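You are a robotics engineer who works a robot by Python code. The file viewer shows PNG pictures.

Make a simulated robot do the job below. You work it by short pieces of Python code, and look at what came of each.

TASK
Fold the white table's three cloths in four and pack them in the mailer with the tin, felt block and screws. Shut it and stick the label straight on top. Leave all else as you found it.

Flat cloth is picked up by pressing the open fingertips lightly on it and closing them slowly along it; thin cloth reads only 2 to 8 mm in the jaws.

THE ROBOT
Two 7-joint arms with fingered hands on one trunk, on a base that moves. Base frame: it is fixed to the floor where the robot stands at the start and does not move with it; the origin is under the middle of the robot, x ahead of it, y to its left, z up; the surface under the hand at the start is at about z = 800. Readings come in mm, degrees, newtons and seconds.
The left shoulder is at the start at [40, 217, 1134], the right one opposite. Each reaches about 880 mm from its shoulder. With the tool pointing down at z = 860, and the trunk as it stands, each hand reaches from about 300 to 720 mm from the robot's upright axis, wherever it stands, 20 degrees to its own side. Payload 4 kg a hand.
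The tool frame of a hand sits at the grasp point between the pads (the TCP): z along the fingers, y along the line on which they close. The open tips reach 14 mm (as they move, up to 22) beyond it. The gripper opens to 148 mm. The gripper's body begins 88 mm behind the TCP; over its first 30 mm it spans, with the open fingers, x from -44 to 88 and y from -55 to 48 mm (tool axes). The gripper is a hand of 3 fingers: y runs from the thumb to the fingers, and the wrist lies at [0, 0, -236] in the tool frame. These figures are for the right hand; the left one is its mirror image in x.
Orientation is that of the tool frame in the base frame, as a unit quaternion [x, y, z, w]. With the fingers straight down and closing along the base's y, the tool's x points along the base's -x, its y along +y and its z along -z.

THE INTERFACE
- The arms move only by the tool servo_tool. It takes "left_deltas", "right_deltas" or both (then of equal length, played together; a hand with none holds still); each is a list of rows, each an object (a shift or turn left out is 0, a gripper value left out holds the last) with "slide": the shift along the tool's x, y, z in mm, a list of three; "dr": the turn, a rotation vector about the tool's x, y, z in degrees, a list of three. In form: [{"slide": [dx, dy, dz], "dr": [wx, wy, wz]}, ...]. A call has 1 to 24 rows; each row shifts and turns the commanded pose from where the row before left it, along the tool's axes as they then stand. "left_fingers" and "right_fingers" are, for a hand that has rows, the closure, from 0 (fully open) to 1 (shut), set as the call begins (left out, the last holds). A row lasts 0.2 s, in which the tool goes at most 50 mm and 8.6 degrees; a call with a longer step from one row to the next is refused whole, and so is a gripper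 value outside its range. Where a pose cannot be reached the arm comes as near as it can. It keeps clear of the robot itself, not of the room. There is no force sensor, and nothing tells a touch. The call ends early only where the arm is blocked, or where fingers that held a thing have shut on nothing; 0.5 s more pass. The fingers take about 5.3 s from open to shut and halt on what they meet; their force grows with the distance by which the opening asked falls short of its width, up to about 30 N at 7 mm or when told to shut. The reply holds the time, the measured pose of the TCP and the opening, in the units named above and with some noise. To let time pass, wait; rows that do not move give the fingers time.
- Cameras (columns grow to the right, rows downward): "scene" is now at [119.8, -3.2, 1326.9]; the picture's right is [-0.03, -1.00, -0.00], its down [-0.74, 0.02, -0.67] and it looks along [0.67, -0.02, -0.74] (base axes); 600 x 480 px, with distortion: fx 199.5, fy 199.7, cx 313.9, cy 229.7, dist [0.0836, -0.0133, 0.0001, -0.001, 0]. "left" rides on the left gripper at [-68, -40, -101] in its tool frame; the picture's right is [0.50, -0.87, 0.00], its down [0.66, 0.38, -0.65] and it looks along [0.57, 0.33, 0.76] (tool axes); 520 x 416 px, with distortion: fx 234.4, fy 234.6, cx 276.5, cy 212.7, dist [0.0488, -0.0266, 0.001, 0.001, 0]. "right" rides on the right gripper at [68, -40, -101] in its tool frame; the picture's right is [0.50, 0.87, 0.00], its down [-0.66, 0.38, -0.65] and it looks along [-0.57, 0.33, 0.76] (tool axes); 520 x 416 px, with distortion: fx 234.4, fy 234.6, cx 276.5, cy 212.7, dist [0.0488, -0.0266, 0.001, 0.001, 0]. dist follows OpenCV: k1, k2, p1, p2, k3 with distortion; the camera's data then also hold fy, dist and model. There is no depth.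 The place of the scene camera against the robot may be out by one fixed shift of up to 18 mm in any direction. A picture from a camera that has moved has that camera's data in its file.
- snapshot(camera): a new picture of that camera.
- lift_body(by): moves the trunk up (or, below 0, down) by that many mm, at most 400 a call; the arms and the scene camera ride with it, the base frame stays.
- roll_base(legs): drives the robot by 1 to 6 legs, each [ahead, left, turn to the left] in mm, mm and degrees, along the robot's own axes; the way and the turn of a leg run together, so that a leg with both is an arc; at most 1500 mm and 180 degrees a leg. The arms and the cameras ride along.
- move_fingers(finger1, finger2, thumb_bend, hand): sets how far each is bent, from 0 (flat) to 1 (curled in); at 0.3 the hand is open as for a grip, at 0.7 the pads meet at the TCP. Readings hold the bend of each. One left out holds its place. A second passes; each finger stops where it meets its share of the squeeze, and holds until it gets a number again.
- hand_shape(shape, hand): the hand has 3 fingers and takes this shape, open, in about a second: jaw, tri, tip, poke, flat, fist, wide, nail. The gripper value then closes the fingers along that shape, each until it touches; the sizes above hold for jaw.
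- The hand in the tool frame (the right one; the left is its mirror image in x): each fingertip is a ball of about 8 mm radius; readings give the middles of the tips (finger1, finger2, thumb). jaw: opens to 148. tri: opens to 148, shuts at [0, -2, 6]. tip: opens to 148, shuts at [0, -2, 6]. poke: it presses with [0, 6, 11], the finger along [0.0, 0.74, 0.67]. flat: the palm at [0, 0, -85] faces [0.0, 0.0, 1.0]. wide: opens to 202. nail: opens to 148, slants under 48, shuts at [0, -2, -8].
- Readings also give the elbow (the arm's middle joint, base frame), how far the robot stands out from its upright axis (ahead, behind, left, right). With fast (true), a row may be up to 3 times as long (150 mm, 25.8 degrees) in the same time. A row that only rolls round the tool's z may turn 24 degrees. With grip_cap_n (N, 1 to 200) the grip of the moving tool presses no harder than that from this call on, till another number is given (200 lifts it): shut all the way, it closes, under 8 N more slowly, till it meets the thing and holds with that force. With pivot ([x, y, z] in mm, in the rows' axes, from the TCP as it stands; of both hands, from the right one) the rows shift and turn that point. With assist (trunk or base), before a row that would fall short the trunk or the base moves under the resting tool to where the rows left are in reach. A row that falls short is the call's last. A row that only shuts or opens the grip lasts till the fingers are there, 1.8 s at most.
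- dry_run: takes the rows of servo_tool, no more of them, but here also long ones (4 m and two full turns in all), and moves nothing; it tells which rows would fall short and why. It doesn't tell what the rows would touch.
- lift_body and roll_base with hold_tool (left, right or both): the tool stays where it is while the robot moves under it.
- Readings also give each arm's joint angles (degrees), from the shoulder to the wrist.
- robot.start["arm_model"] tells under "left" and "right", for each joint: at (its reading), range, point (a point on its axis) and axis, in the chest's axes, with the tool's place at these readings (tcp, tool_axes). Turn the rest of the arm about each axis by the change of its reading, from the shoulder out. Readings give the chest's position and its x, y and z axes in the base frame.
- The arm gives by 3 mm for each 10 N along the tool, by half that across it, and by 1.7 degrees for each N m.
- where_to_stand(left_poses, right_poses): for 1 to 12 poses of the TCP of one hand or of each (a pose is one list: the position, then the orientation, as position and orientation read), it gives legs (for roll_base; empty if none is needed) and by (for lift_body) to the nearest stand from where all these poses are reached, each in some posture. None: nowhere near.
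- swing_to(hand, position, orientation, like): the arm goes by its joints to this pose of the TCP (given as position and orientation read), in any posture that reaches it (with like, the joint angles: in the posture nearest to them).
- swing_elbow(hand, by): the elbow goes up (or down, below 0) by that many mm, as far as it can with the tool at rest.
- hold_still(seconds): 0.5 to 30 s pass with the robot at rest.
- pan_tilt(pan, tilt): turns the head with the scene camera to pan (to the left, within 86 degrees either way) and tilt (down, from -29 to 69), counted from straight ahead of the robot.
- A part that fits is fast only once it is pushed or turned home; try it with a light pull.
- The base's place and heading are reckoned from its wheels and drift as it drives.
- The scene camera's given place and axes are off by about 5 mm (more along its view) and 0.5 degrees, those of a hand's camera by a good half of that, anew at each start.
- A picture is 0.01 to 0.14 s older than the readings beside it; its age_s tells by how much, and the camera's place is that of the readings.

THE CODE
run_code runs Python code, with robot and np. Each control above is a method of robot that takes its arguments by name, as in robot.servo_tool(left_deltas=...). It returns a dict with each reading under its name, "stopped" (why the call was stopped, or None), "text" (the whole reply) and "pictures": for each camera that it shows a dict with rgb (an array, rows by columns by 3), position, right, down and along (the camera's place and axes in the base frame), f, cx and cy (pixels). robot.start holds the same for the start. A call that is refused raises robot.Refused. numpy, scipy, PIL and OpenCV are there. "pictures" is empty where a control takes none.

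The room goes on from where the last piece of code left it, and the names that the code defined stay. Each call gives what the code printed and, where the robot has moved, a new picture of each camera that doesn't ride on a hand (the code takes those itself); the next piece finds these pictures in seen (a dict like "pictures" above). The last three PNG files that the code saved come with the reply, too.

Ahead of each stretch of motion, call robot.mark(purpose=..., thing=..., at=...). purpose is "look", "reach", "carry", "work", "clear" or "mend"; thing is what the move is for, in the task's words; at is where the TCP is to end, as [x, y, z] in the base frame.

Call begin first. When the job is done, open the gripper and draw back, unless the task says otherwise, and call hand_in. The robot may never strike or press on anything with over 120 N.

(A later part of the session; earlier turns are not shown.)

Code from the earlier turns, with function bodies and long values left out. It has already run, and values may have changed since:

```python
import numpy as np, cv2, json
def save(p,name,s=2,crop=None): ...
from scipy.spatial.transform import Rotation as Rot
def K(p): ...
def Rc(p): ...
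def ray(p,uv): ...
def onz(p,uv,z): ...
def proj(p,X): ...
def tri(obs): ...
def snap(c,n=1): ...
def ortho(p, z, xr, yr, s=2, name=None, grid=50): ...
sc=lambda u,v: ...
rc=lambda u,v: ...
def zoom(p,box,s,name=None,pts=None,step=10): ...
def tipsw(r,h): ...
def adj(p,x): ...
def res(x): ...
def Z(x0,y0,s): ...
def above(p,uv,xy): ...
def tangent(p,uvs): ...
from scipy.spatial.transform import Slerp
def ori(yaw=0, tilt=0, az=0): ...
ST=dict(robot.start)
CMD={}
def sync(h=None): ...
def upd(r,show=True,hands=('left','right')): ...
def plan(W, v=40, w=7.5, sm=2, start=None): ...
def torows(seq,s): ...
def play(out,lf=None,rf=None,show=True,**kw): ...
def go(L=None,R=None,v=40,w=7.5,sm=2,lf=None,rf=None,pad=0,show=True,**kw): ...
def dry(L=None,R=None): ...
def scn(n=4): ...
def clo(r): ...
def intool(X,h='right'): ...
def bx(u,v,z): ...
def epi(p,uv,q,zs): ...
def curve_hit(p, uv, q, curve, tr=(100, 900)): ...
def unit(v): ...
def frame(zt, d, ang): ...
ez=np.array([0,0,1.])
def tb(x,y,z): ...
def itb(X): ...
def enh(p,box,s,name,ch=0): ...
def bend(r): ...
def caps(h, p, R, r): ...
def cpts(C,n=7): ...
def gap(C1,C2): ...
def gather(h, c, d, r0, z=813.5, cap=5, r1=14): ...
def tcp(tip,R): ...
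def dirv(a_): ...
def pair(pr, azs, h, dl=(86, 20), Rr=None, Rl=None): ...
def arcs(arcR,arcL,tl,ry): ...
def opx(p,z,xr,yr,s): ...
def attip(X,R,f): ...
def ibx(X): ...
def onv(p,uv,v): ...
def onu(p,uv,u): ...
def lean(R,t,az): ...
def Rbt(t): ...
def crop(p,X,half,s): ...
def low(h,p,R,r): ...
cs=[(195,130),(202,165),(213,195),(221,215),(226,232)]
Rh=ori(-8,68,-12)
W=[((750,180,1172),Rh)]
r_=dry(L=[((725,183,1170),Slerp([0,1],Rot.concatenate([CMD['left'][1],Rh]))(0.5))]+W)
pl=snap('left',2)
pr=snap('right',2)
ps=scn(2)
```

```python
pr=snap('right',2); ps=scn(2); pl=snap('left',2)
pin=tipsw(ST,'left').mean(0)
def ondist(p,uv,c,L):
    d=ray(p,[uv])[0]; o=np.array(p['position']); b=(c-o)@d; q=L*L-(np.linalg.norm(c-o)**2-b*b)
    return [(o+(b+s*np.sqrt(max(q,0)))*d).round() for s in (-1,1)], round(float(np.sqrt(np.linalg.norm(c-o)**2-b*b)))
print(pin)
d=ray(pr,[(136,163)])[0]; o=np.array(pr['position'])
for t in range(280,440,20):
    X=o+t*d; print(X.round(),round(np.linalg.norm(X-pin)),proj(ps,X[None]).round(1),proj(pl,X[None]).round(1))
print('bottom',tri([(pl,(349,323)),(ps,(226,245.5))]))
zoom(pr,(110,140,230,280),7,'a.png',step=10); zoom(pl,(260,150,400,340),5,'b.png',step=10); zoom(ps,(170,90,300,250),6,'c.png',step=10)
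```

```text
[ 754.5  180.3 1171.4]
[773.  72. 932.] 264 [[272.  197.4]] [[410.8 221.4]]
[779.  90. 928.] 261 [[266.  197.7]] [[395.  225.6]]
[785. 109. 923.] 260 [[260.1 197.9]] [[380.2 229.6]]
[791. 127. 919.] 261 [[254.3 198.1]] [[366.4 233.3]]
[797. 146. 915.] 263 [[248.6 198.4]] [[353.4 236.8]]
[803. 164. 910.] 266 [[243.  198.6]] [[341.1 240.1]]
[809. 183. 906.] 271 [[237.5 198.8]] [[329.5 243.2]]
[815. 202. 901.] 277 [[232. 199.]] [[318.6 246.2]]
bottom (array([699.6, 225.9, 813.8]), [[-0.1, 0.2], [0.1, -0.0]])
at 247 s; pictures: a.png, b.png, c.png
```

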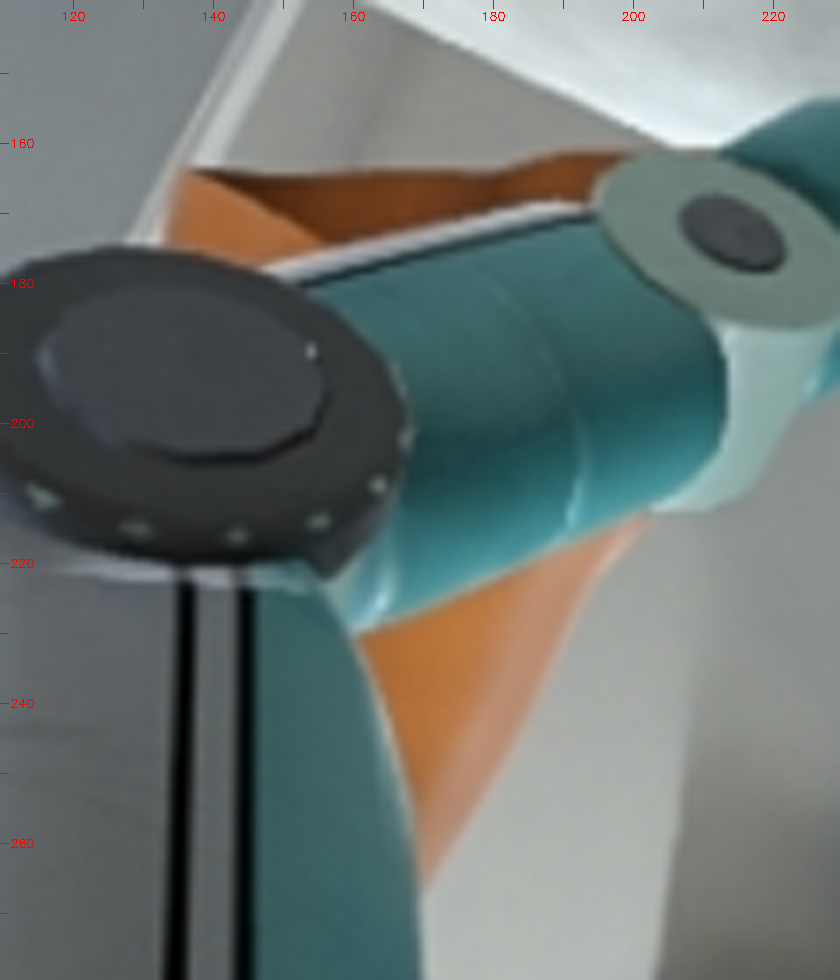

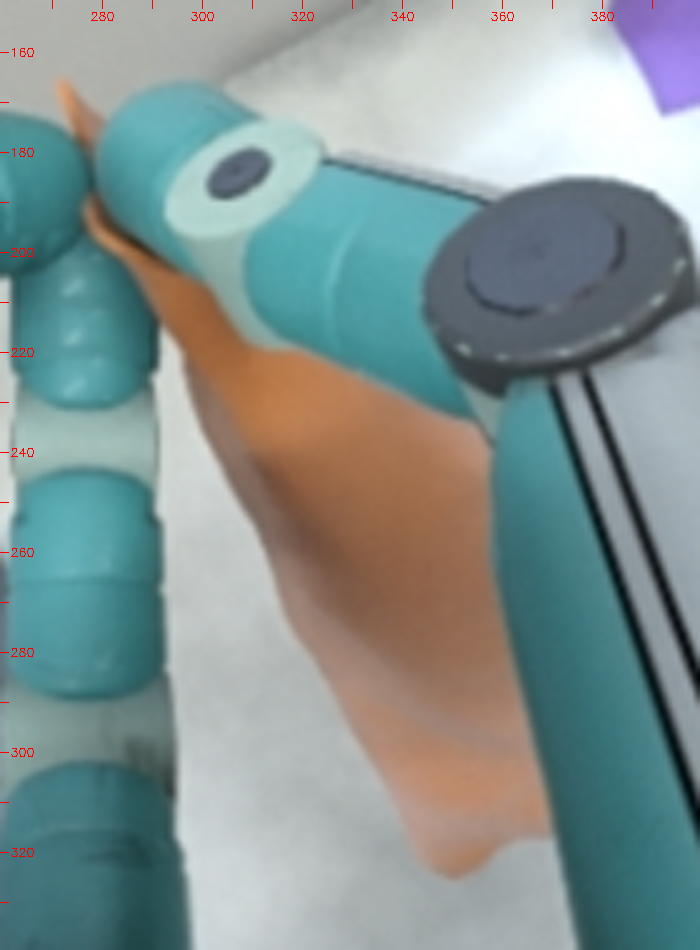

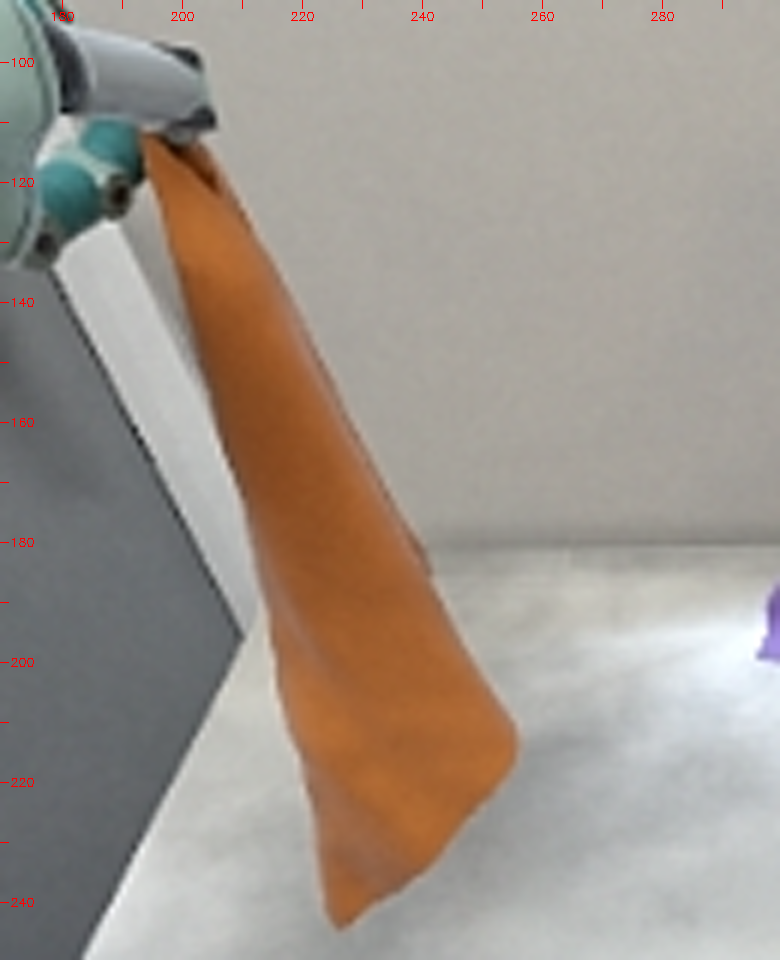

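```python
Rh=Rot.from_euler('z',-80,degrees=True)*CMD['left'][1]
Rw=ori(82,56,92); Pw=np.array([680,-5,935.])
WL=[((722,205,1175),Rh)]; WR=[(Pw,Rw)]
r_=dry(L=[((736,192,1173),Rot.from_euler('z',-40,degrees=True)*CMD['left'][1])]+WL); r2=dry(R=WR)
if 'every row is in reach' in r_['text'] and 'every row is in reach' in r2['text']:
    robot.mark(purpose='reach',thing='orange cloth (second corner)',at=[685,165,935])
    go(L=WL,R=WR,v=30,w=5.5,sm=4,pad=2)
```

```text
every row is in reach
left fingertips at the last pose, as now bent (base frame): [[726.0, 197.0, 1179.0], [724.0, 202.0, 1169.0], [710.0, 199.0, 1175.0]]
every row is in reach
right fingertips at the last pose, as now bent (base frame): [[662.0, -12.0, 917.0], [669.0, 15.0, 956.0], [707.0, -1.0, 930.0]]
t=252.6 left p=[720.8, 206.8, 1176.6] err=[-1.2  1.8  1.6] ang=0.8 w=0.0 bend=[0.7, 0.7, 0.7] q=[74.4, 48.2, -29.0, 75.9, -93.3, 117.9, -171.6] el=[507.0, 452.0, 1090.0]
t=252.6 right p=[679.1, -4.3, 937.5] err=[-0.9  0.7  2.5] ang=0.4 w=39.9 bend=[0.59, 0.59, 0.59] q=[81.4, 33.6, -88.1, 96.7, -71.1, 51.4, 35.2] el=[513.0, -423.0, 1086.0]
at 253 s; pictures: scene
```

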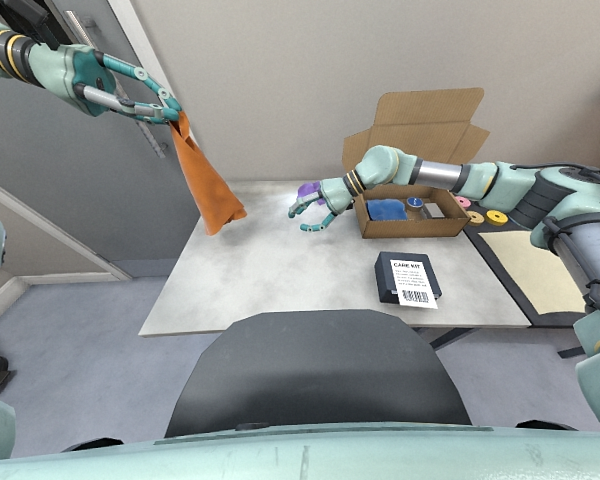

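```python
pl=snap('left',2); pr=snap('right',2); ps=scn(2)
zoom(pl,(0,0,520,416),2,'a.png',step=20); zoom(pr,(0,0,520,416),2,'b.png',step=20); zoom(ps,(160,90,300,260),6,'c.png',step=10)
```

```text
at 253 s; pictures: a.png, b.png, c.png
```

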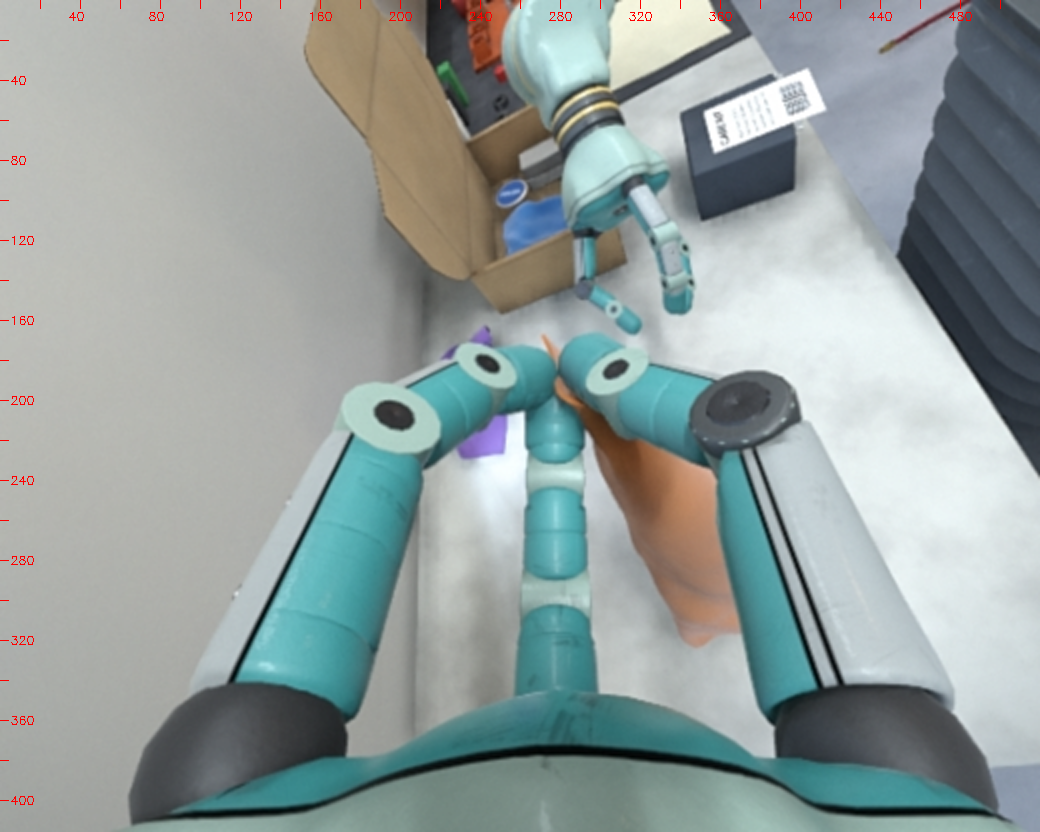

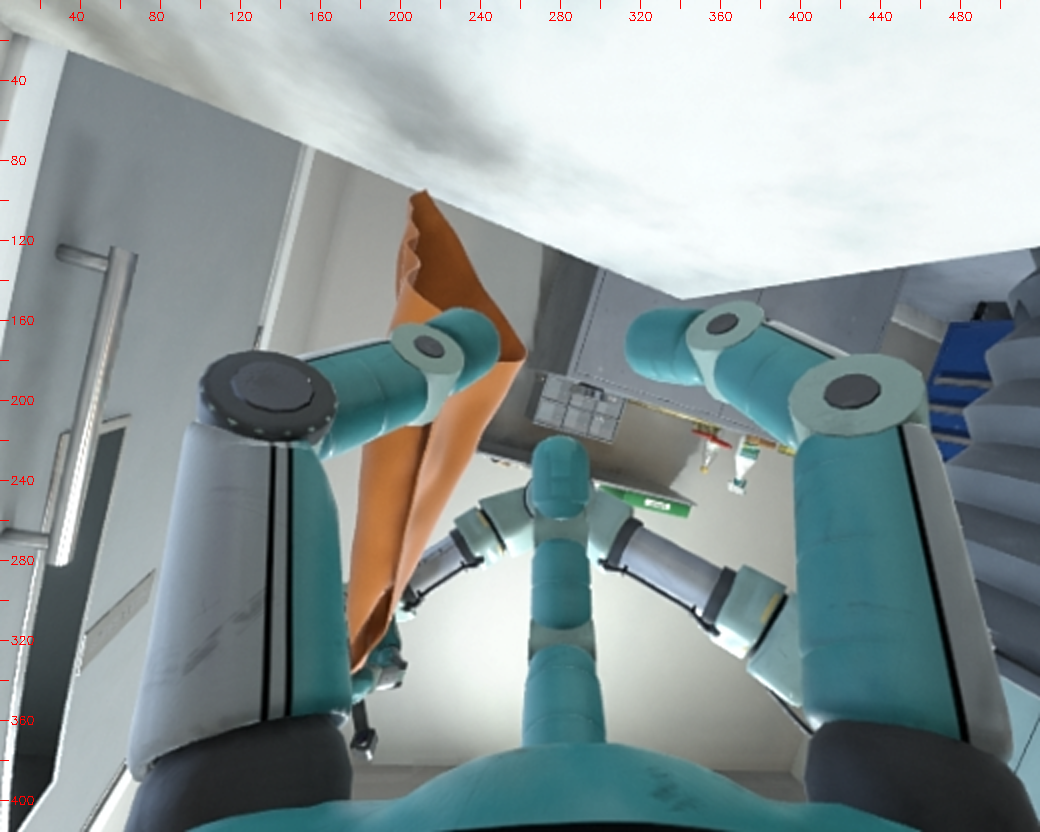

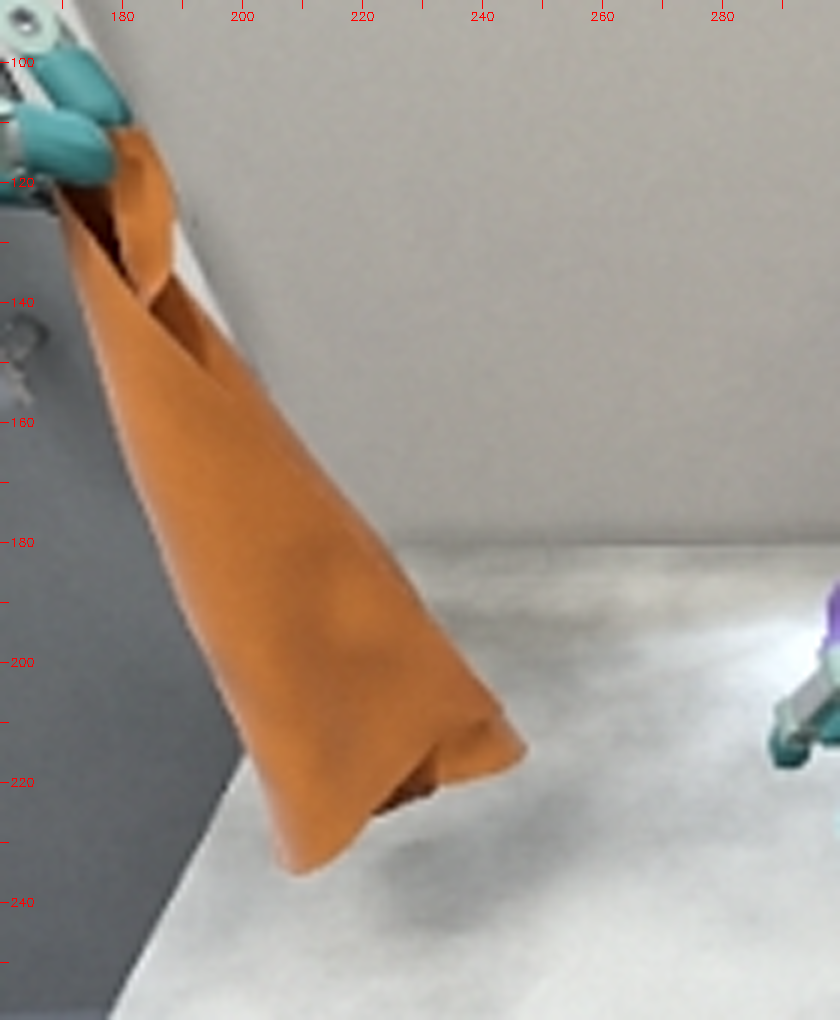

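```python
pr=snap('right',4); ps=scn(4); pin=tipsw(ST,'left').mean(0)
print('nearfold',tri([(pr,(263,179)),(ps,(209,235))]))
e1=[(226,180),(216,212),(207,250),(201,280),(196,295)]
for uv in [(242,207),(230,190),(215,171),(200,156),(186,141)]:
    r_=curve_hit(ps,uv,pr,e1,(300,700)); print('edge1',uv,r_,np.linalg.norm(r_[0]-pin).round())
le=[(263,179),(248,181),(226,183)]
for uv in [(215,232),(221,224),(228,217),(235,211),(240,208)]: print('low1',uv,curve_hit(ps,uv,pr,le,(300,700)))
le=[(212,95),(205,100),(207,120),(208,135),(204,143),(213,150),(222,156),(240,168)]
for uv in [(247,214.5),(243,218),(233,221),(225,225)]: print('low2',uv,curve_hit(ps,uv,pr,le,(300,800)))
zoom(pr,(160,80,280,350),4,'a.png',step=10); zoom(ps,(195,170,260,245),13,'b.png',step=10)
```

```text
nearfold (array([650.5, 223.9, 919.4]), [[-0.4, 0.2], [0.1, 0.2]])
edge1 (242, 207) (array([704.9, 141.3, 959.3]), 0.2, array([219.4, 200.5])) 222.0
edge1 (230, 190) (array([ 703.3,  153.5, 1015.2]), 0.1, array([208.2, 244.8])) 166.0
edge1 (215, 171) (array([ 699.8,  167. , 1068.1]), 0.1, array([200.3, 281.9])) 112.0
edge1 (200, 156) (array([ 703.3,  184.2, 1100.2]), 5.0, array([192.3, 298.3])) 77.0
edge1 (186, 141) (array([ 712.1,  200.5, 1126. ]), 19.3, array([182.4, 308.7])) 48.0
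low1 (215, 232) (array([657.8, 210.5, 922.1]), 0.1, array([259. , 179.7]))
low1 (221, 224) (array([677.2, 197.4, 929.9]), 0.1, array([245.4, 181.2]))
low1 (228, 217) (array([694.7, 181.3, 936.6]), 0.2, array([232.1, 182.6]))
low1 (235, 211) (array([707.3, 163.3, 944.9]), 6.4, array([220.7, 186.6]))
low1 (240, 208) (array([712.2, 149.8, 950. ]), 13.0, array([215.2, 190.2]))
low2 (247, 214.5) (array([734.6, 145.8, 904.4]), 0.1, array([205.4, 144. ]))
low2 (243, 218) (array([714.5, 152.8, 910.6]), 0.1, array([222.3, 156.1]))
low2 (233, 221) (array([703.6, 177.4, 912.1]), 0.0, array([230.5, 161.7]))
low2 (225, 225) (array([753.5, 228.2, 848.2]), 0.1, array([205.7, 106.7]))
at 253 s; pictures: a.png, b.png
```

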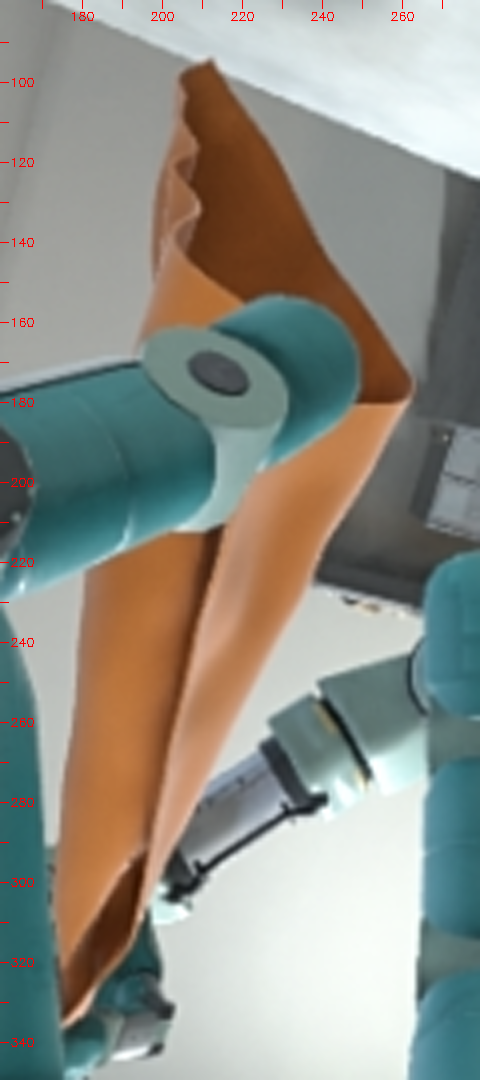

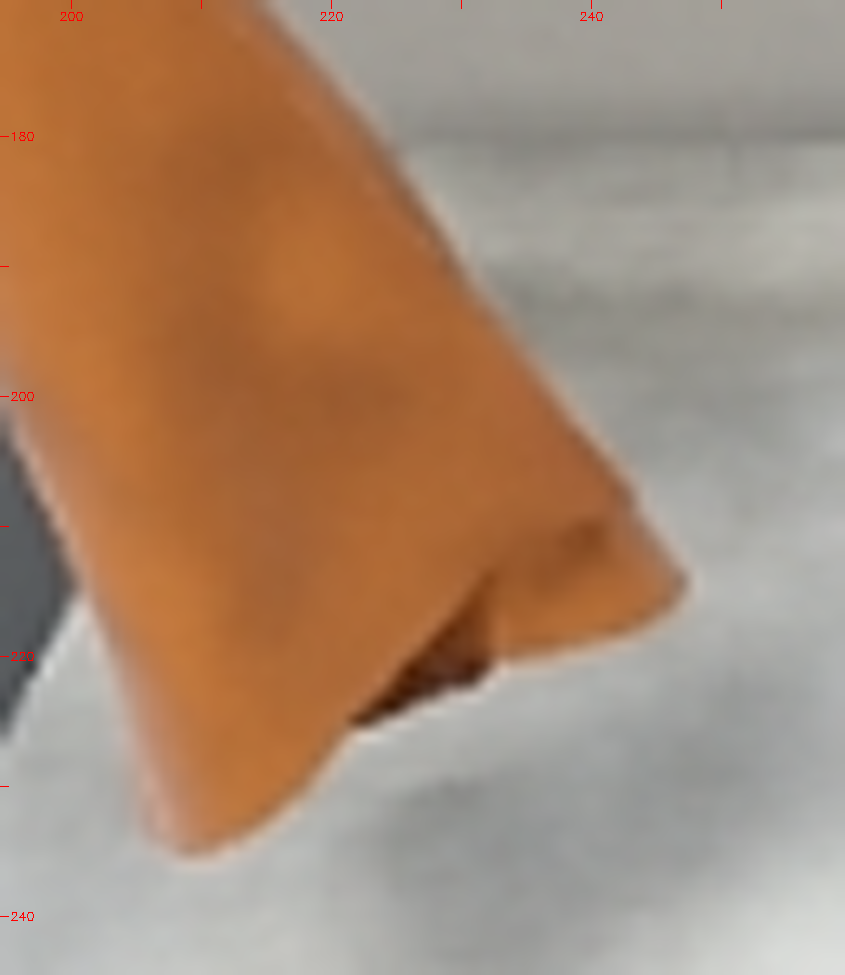

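```python
Rr=ori(112,62,112); zt=Rr.apply(ez)
E=np.array([704,146,968.]); Ppre=tcp(E-42*zt,Rr)
r_=dry(R=[(Ppre,Rr),(tcp(E+10*zt,Rr),Rr)])
if 'every row is in reach' in r_['text']:
    go(R=[(Ppre,Rr)],v=22,w=6,sm=2,rf=clo(17))
    pr=snap('right',3); ps=scn(3); RO1=pr
    zoom(pr,(130,0,430,300),3,'a.png',step=10,pts=proj(pr,np.array([E,[705,141,959],[703,153,1015]]))); zoom(ps,(195,160,300,245),9,'b.png',step=10)
```

```text
every row is in reach
right fingertips at the last pose, as now bent (base frame): [[691.0, 139.0, 945.0], [682.0, 160.0, 987.0], [725.0, 166.0, 966.0]]
t=255.5 right p=[718.6, 107.5, 993.3] err=[-1.3  0.8  2.8] ang=0.5 w=17.8 bend=[0.65, 0.65, 0.65] q=[84.3, 6.2, -82.6, 54.8, -63.6, 85.0, -12.4] el=[571.0, -259.0, 1101.0]
at 256 s; pictures: scene, a.png, b.png
```

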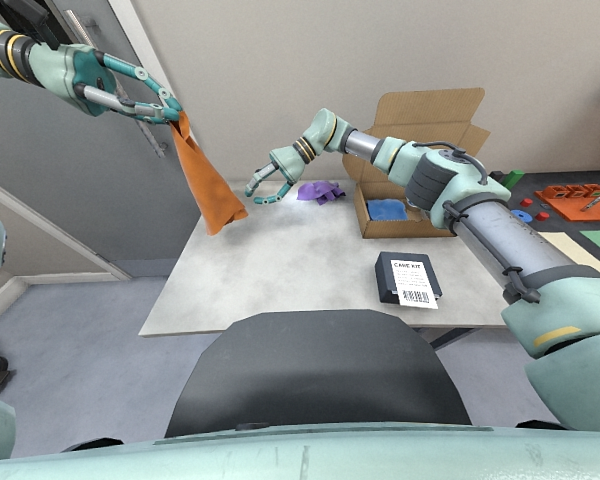

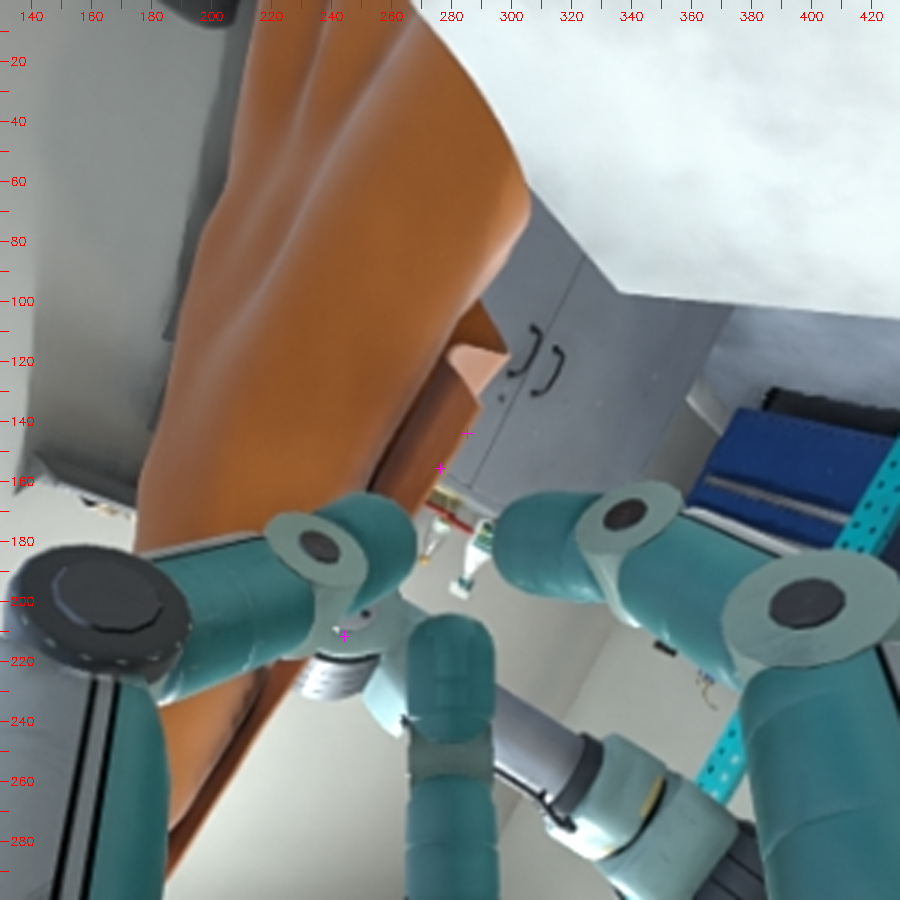

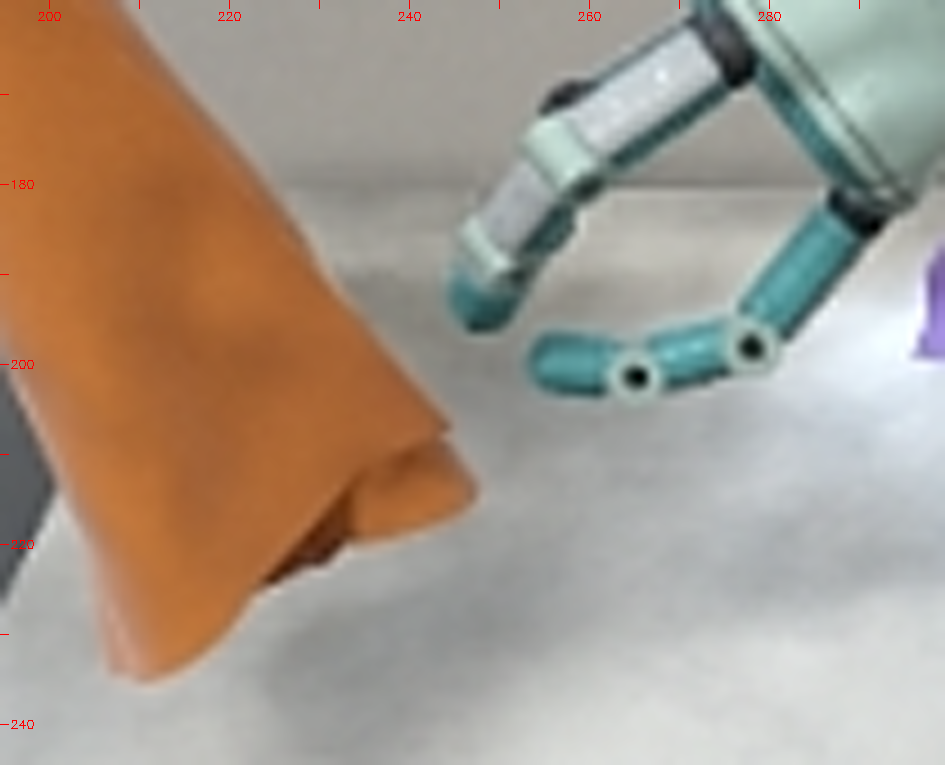

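```python
pr=snap('right',3); ps=scn(3)
print('c1',tri([(pr,(289,134.5)),(ps,(244.5,207))]))
le=[(289,134),(279,119),(281,115),(299,117)]
for uv in [(241,208.5),(237,211),(233,214),(228,219),(222,226)]: print('low1',uv,curve_hit(ps,uv,pr,le,(300,700)))
e1=[(289,134.5),(268,170),(230,228),(186,292)]
for uv in [(240,201),(235,195),(230,188)]: print('e1',uv,curve_hit(ps,uv,pr,e1,(300,700)))
le=[(268,0),(290,30),(304,58),(306,70)]
for uv in [(247.5,214),(244,217.5),(238,219.5)]: print('roll',uv,curve_hit(ps,uv,pr,le,(300,700)))
print(pr['position'],tipsw(ST,'right'))
zoom(pr,(230,40,330,190),7,'a.png',step=10); zoom(ps,(215,180,265,235),18,'b.png',step=5)
```

```text
c1 (array([709.4, 137.1, 953.9]), [[-1.2, 0.5], [0.2, 0.3]])
low1 (241, 208.5) (array([713.5, 148.9, 946.8]), 1.0, array([278. , 119.3]))
low1 (237, 211) (array([707. , 158.8, 944.6]), 0.9, array([278.2, 119.5]))
low1 (233, 214) (array([700.2, 168.9, 940.9]), 0.1, array([279.4, 118.1]))
low1 (228, 219) (array([689.6, 181.7, 934.2]), 0.2, array([283.6, 115.4]))
low1 (222, 226) (array([672.5, 195.6, 927. ]), 0.2, array([291.5, 116.3]))
e1 (240, 201) (array([707.5, 142.4, 977.2]), 0.3, array([269.6, 167.3]))
e1 (235, 195) (array([706.5, 148.5, 997.3]), 0.2, array([253.7, 191.4]))
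e1 (230, 188) (array([ 706.1,  153.5, 1018.6]), 0.3, array([238.6, 215.1]))
roll (247.5, 214) (array([736.5, 145.2, 904.4]), 0.2, array([286.7,  25.2]))
roll (244, 217.5) (array([727.7, 155.1, 899.6]), 0.1, array([290.6,  31.5]))
roll (238, 219.5) (array([735.4, 176.7, 885.7]), 0.1, array([272.6,   6.1]))
[801.2   9.8 978.9] [[ 711.3  102.6  976.9]
 [ 707.4  116.3 1003.6]
 [ 732.6  118.6  990. ]]
at 256 s; pictures: a.png, b.png
```

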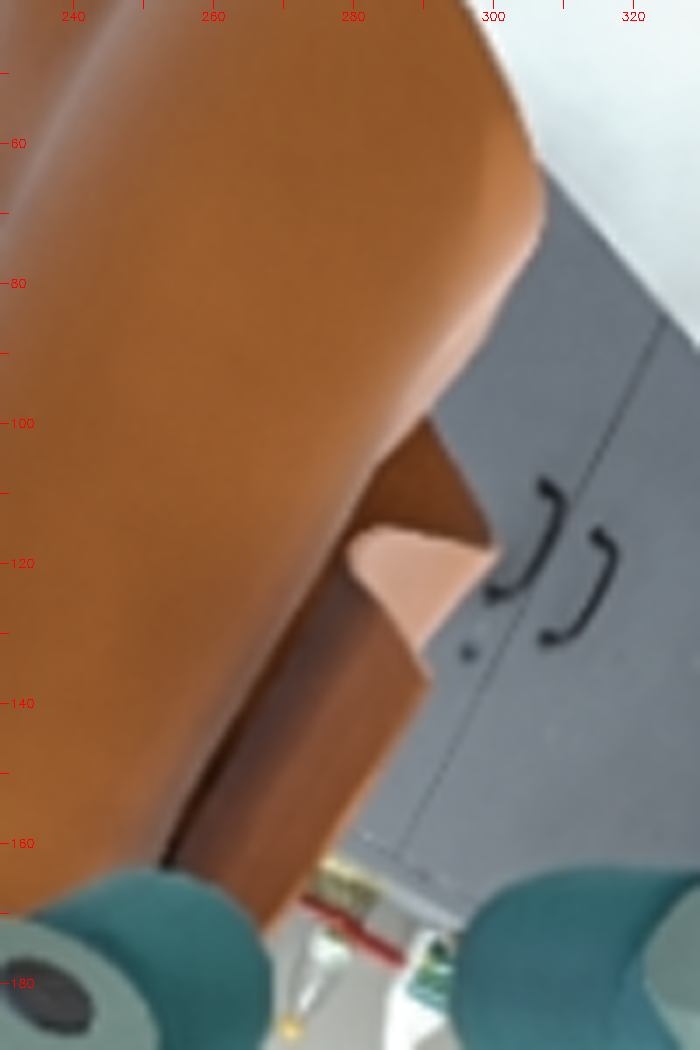

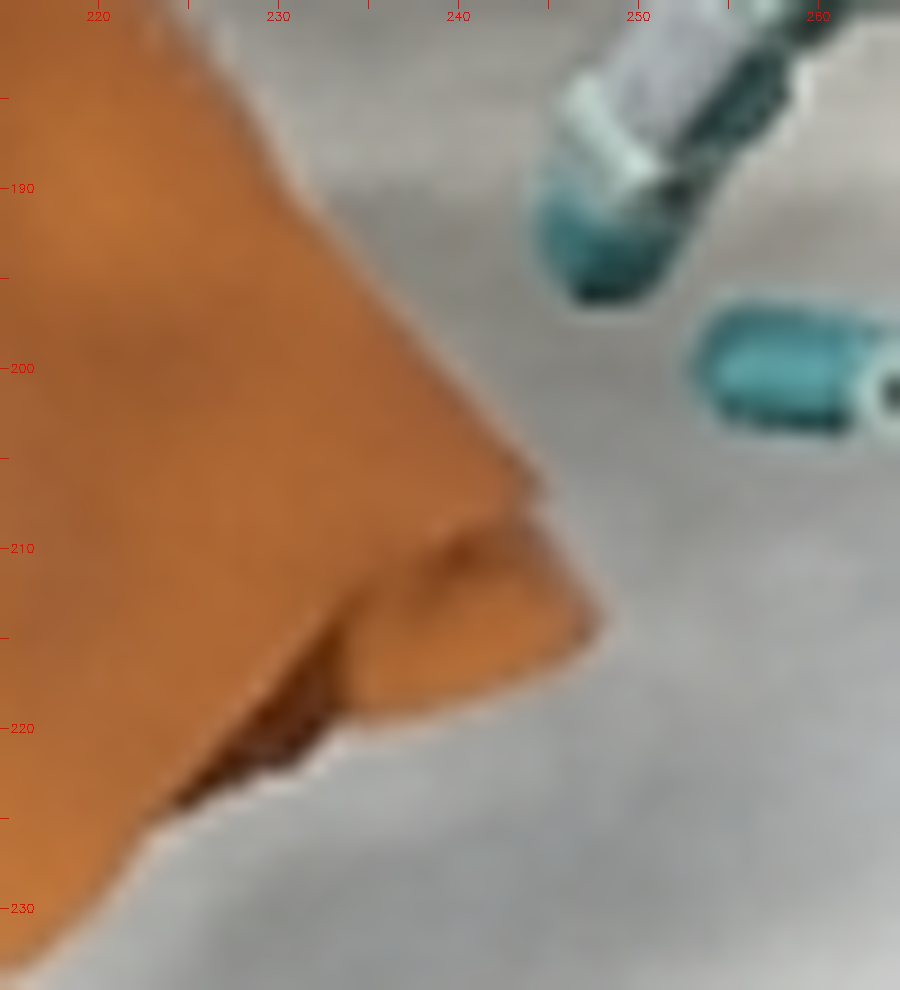

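```python
Rr=ori(100,63,100); zt=Rr.apply(ez)
G=np.array([705,151,961.]); off=np.array([1.2,-0.8,-2.6])
go(R=[(tcp(G-20*zt,Rr)+off,Rr)],v=12,w=5,sm=1,rf=clo(20))
pr=snap('right',3); ps=scn(3)
print(tipsw(ST,'right'))
zoom(pr,(200,80,360,260),5,'a.png',step=10); zoom(ps,(215,180,275,235),16,'b.png',step=5)
```

```text
t=257.1 right p=[709.0, 128.3, 972.1] err=[-1.2  0.9  1.9] ang=0.2 w=24.8 bend=[0.63, 0.63, 0.63] q=[80.1, 12.0, -82.0, 73.6, -65.8, 59.9, 12.4] el=[563.0, -296.0, 1075.0]
[[699.7 123.5 953.5]
 [696.6 139.6 984.9]
 [727.7 137.3 970. ]]
at 257 s; pictures: scene, a.png, b.png
```

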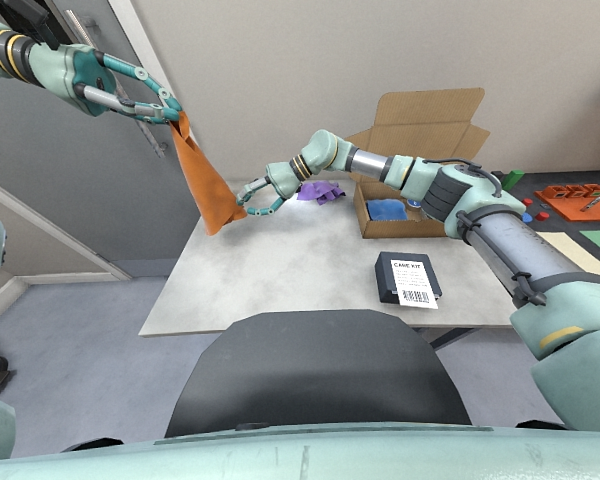

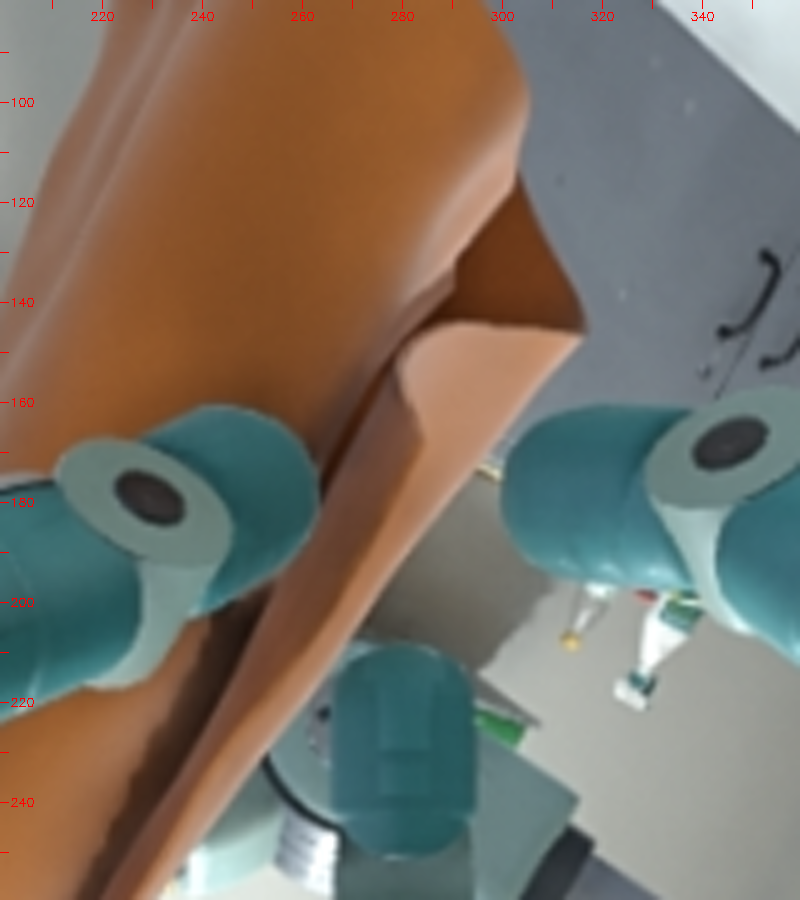

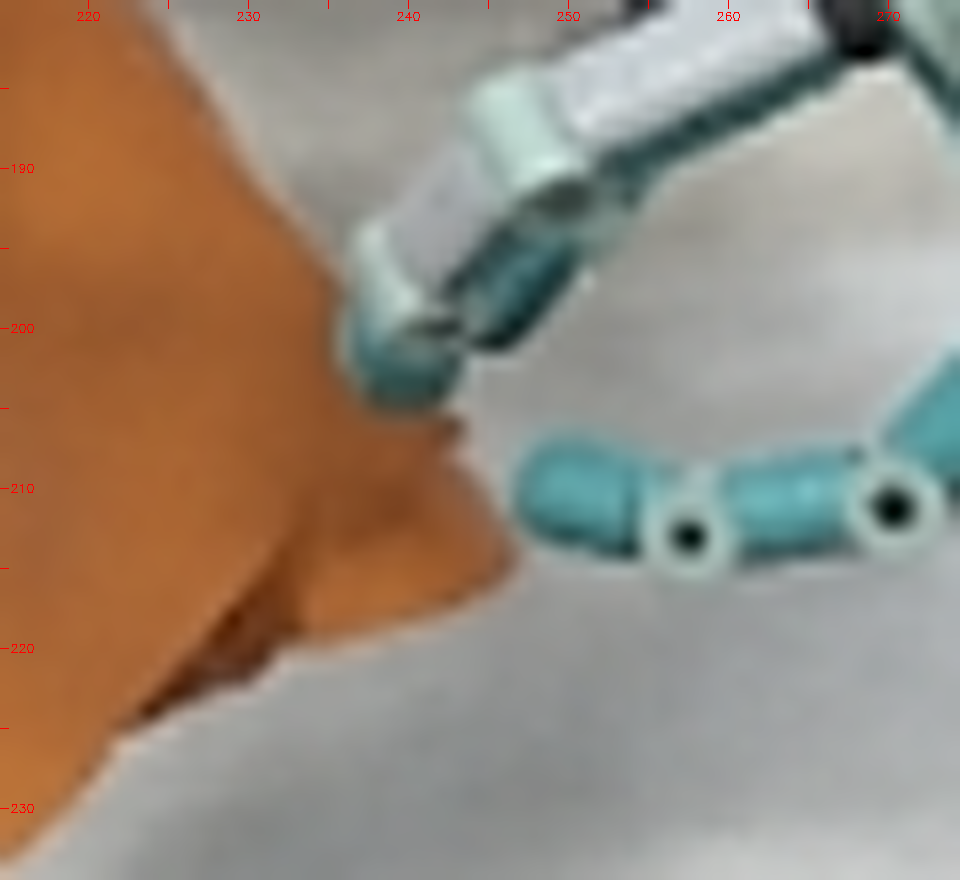

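```python
c1,e_=tri([(pr,(284,168)),(ps,(243.3,206.5))]); print(c1,e_, tri([(pr,(284,168)),(RO1,(289,134.5))]))
G=np.array([706,153,962.]) if np.linalg.norm(c1-[709.4,137.1,953.9])<7 else None
go(R=[(tcp(G,Rr)+off,Rr)],v=8,sm=1)
p1=snap('right',1)
go(R=[(None,None)],sm=0,rf=1.0,grip_cap_n=8)
pr=snap('right',3); ps=scn(3); print(ST['right_fingertips'])
zoom(p1,(200,100,360,280),5,'a.png',step=10); zoom(pr,(200,100,360,280),5,'b.png',step=10); zoom(ps,(205,180,275,240),14,'c.png',step=5)
```

```text
[709.  139.5 954.7] [[-3.0, 1.4], [0.3, 0.7]] (array([709.3, 136.1, 953.4]), [[0.0, 0.2], [-0.0, -0.2]])
t=258.4 right p=[706.5, 148.2, 964.3] err=[-1.6  1.3  2.2] ang=0.3 w=24.8 bend=[0.63, 0.63, 0.63] q=[79.5, 9.4, -82.4, 72.2, -66.3, 58.4, 13.2] el=[565.0, -280.0, 1071.0]
t=260.4 right p=[706.3, 148.0, 964.4] err=[-1.8  1.1  2.3] ang=0.3 w=0.0 bend=[0.7, 0.69, 0.7] q=[79.5, 9.5, -82.4, 72.2, -66.3, 58.3, 13.2] el=[565.0, -280.0, 1071.0]
[[5.0, 4.8, 6.5], [-6.4, 4.9, 7.9], [-0.4, -7.8, 6.6]]
at 261 s; pictures: scene, a.png, b.png, c.png
```

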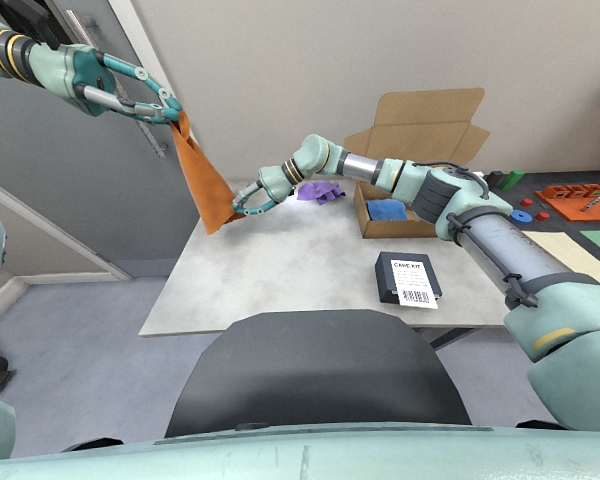

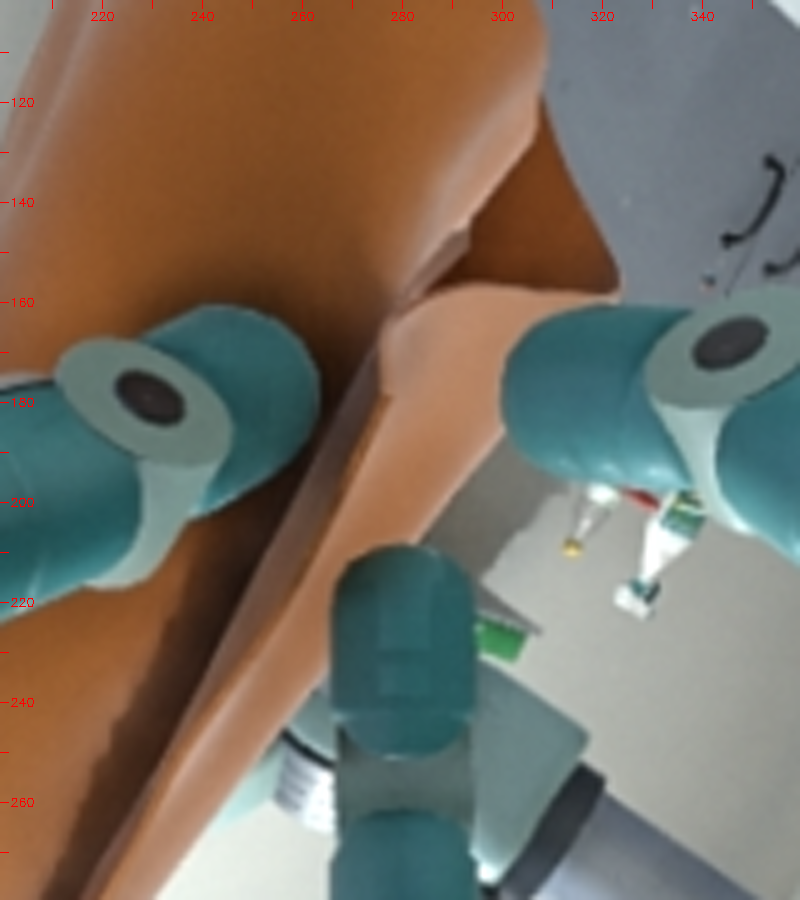

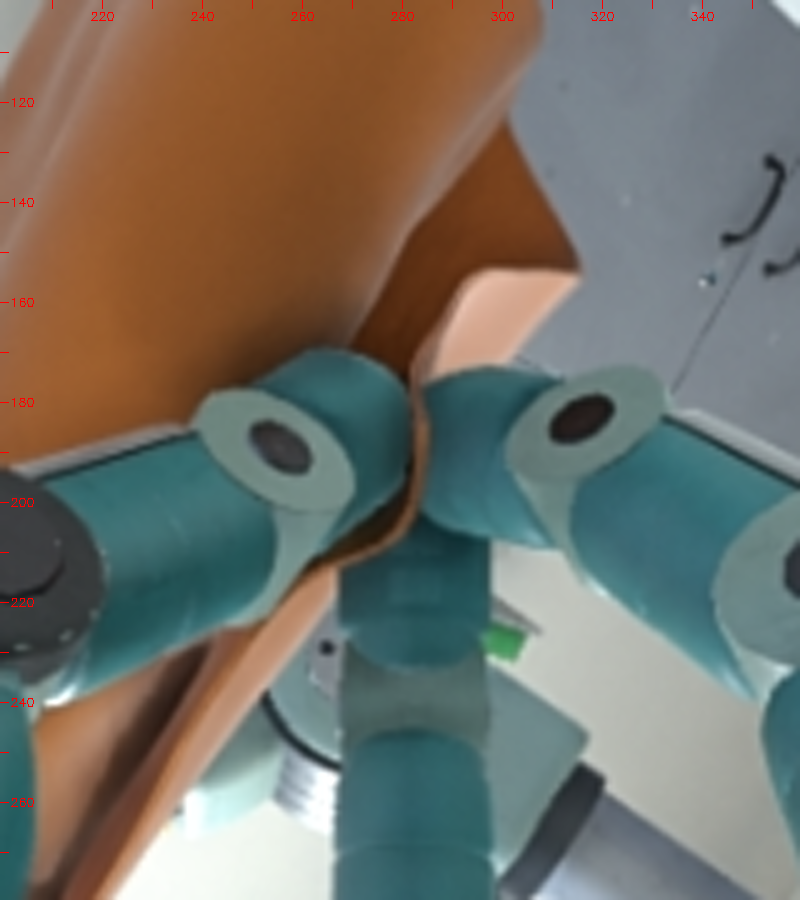

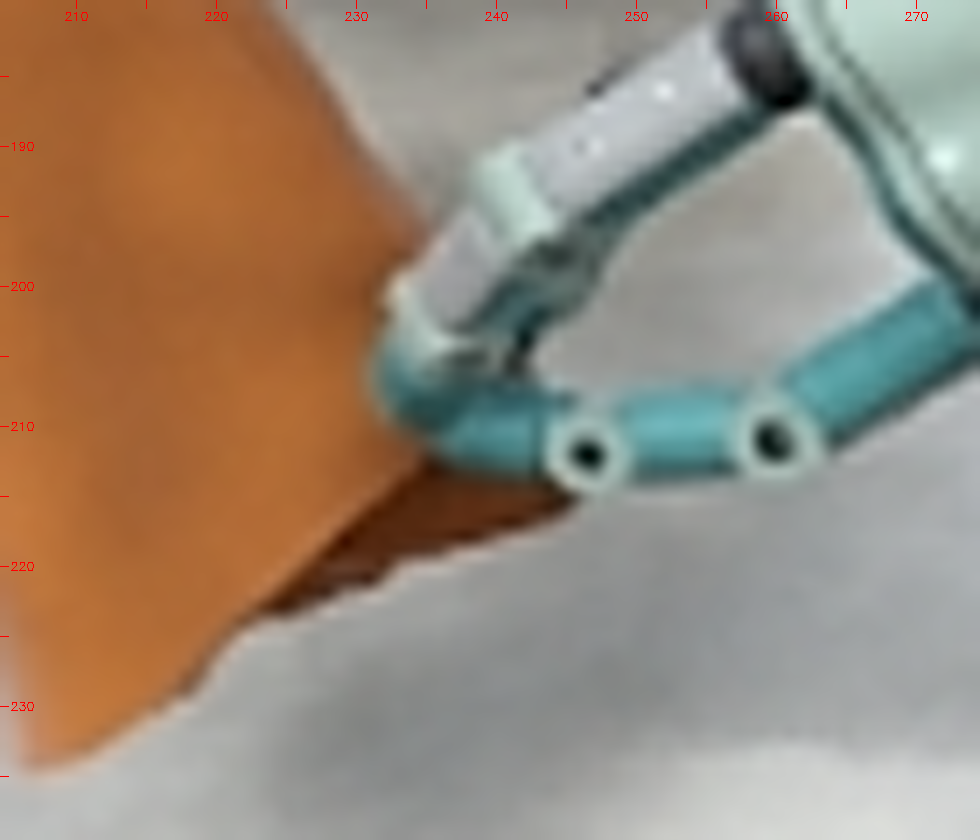

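```python
WL=[((738,203,1150),ori(-35,52,-62)),((760,198,1115),ori(25,30,-30)),((778,192,1090),ori(80,13,0))]
WR=[((690,100,990),ori(98,46,92)),((720,35,1040),ori(96,26,70)),((763,-22,1090),ori(94,13,5))]
r_=dry(L=WL); r2=dry(R=WR)
for (a_,Ra),(b_,Rb_) in zip(WL,WR): print(np.linalg.norm(np.array(a_)+Ra.apply([0,0,6])-np.array(b_)-Rb_.apply([0,0,6])).round())
if 'every row is in reach' in r_['text'] and 'every row is in reach' in r2['text']:
    robot.mark(purpose='work',thing='orange cloth',at=[763,-22,1090])
    go(L=WL,R=WR,v=30,w=7.8,sm=2,pad=0)
    pl=snap('left',2); pr=snap('right',2); ps=scn(2)
    zoom(pl,(0,0,520,416),2,'a.png',step=20); zoom(pr,(0,0,520,416),2,'b.png',step=20); zoom(ps,(170,90,350,260),6,'c.png',step=10)
```

```text
every row is in reach
left fingertips at the last pose, as now bent (base frame): [[774.0, 200.0, 1084.0], [773.0, 189.0, 1083.0], [788.0, 193.0, 1086.0]]
every row is in reach
right fingertips at the last pose, as now bent (base frame): [[758.0, -26.0, 1085.0], [758.0, -15.0, 1084.0], [771.0, -20.0, 1088.0]]
193.0
181.0
214.0
t=268.1 left p=[775.9, 194.0, 1091.3] err=[-2.1  2.   1.3] ang=1.0 w=0.0 bend=[0.7, 0.7, 0.7] q=[102.6, 37.2, -74.4, 85.3, -141.8, 134.2, -7.4] el=[549.0, 384.0, 1209.0]
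t=268.1 right p=[762.1, -20.9, 1092.8] err=[-0.9  1.1  2.8] ang=0.4 w=0.0 bend=[0.7, 0.69, 0.7] q=[125.0, 2.5, -114.8, 69.3, -86.3, 90.0, 23.8] el=[515.0, -234.0, 1333.0]
at 268 s; pictures: scene, a.png, b.png, c.png
```

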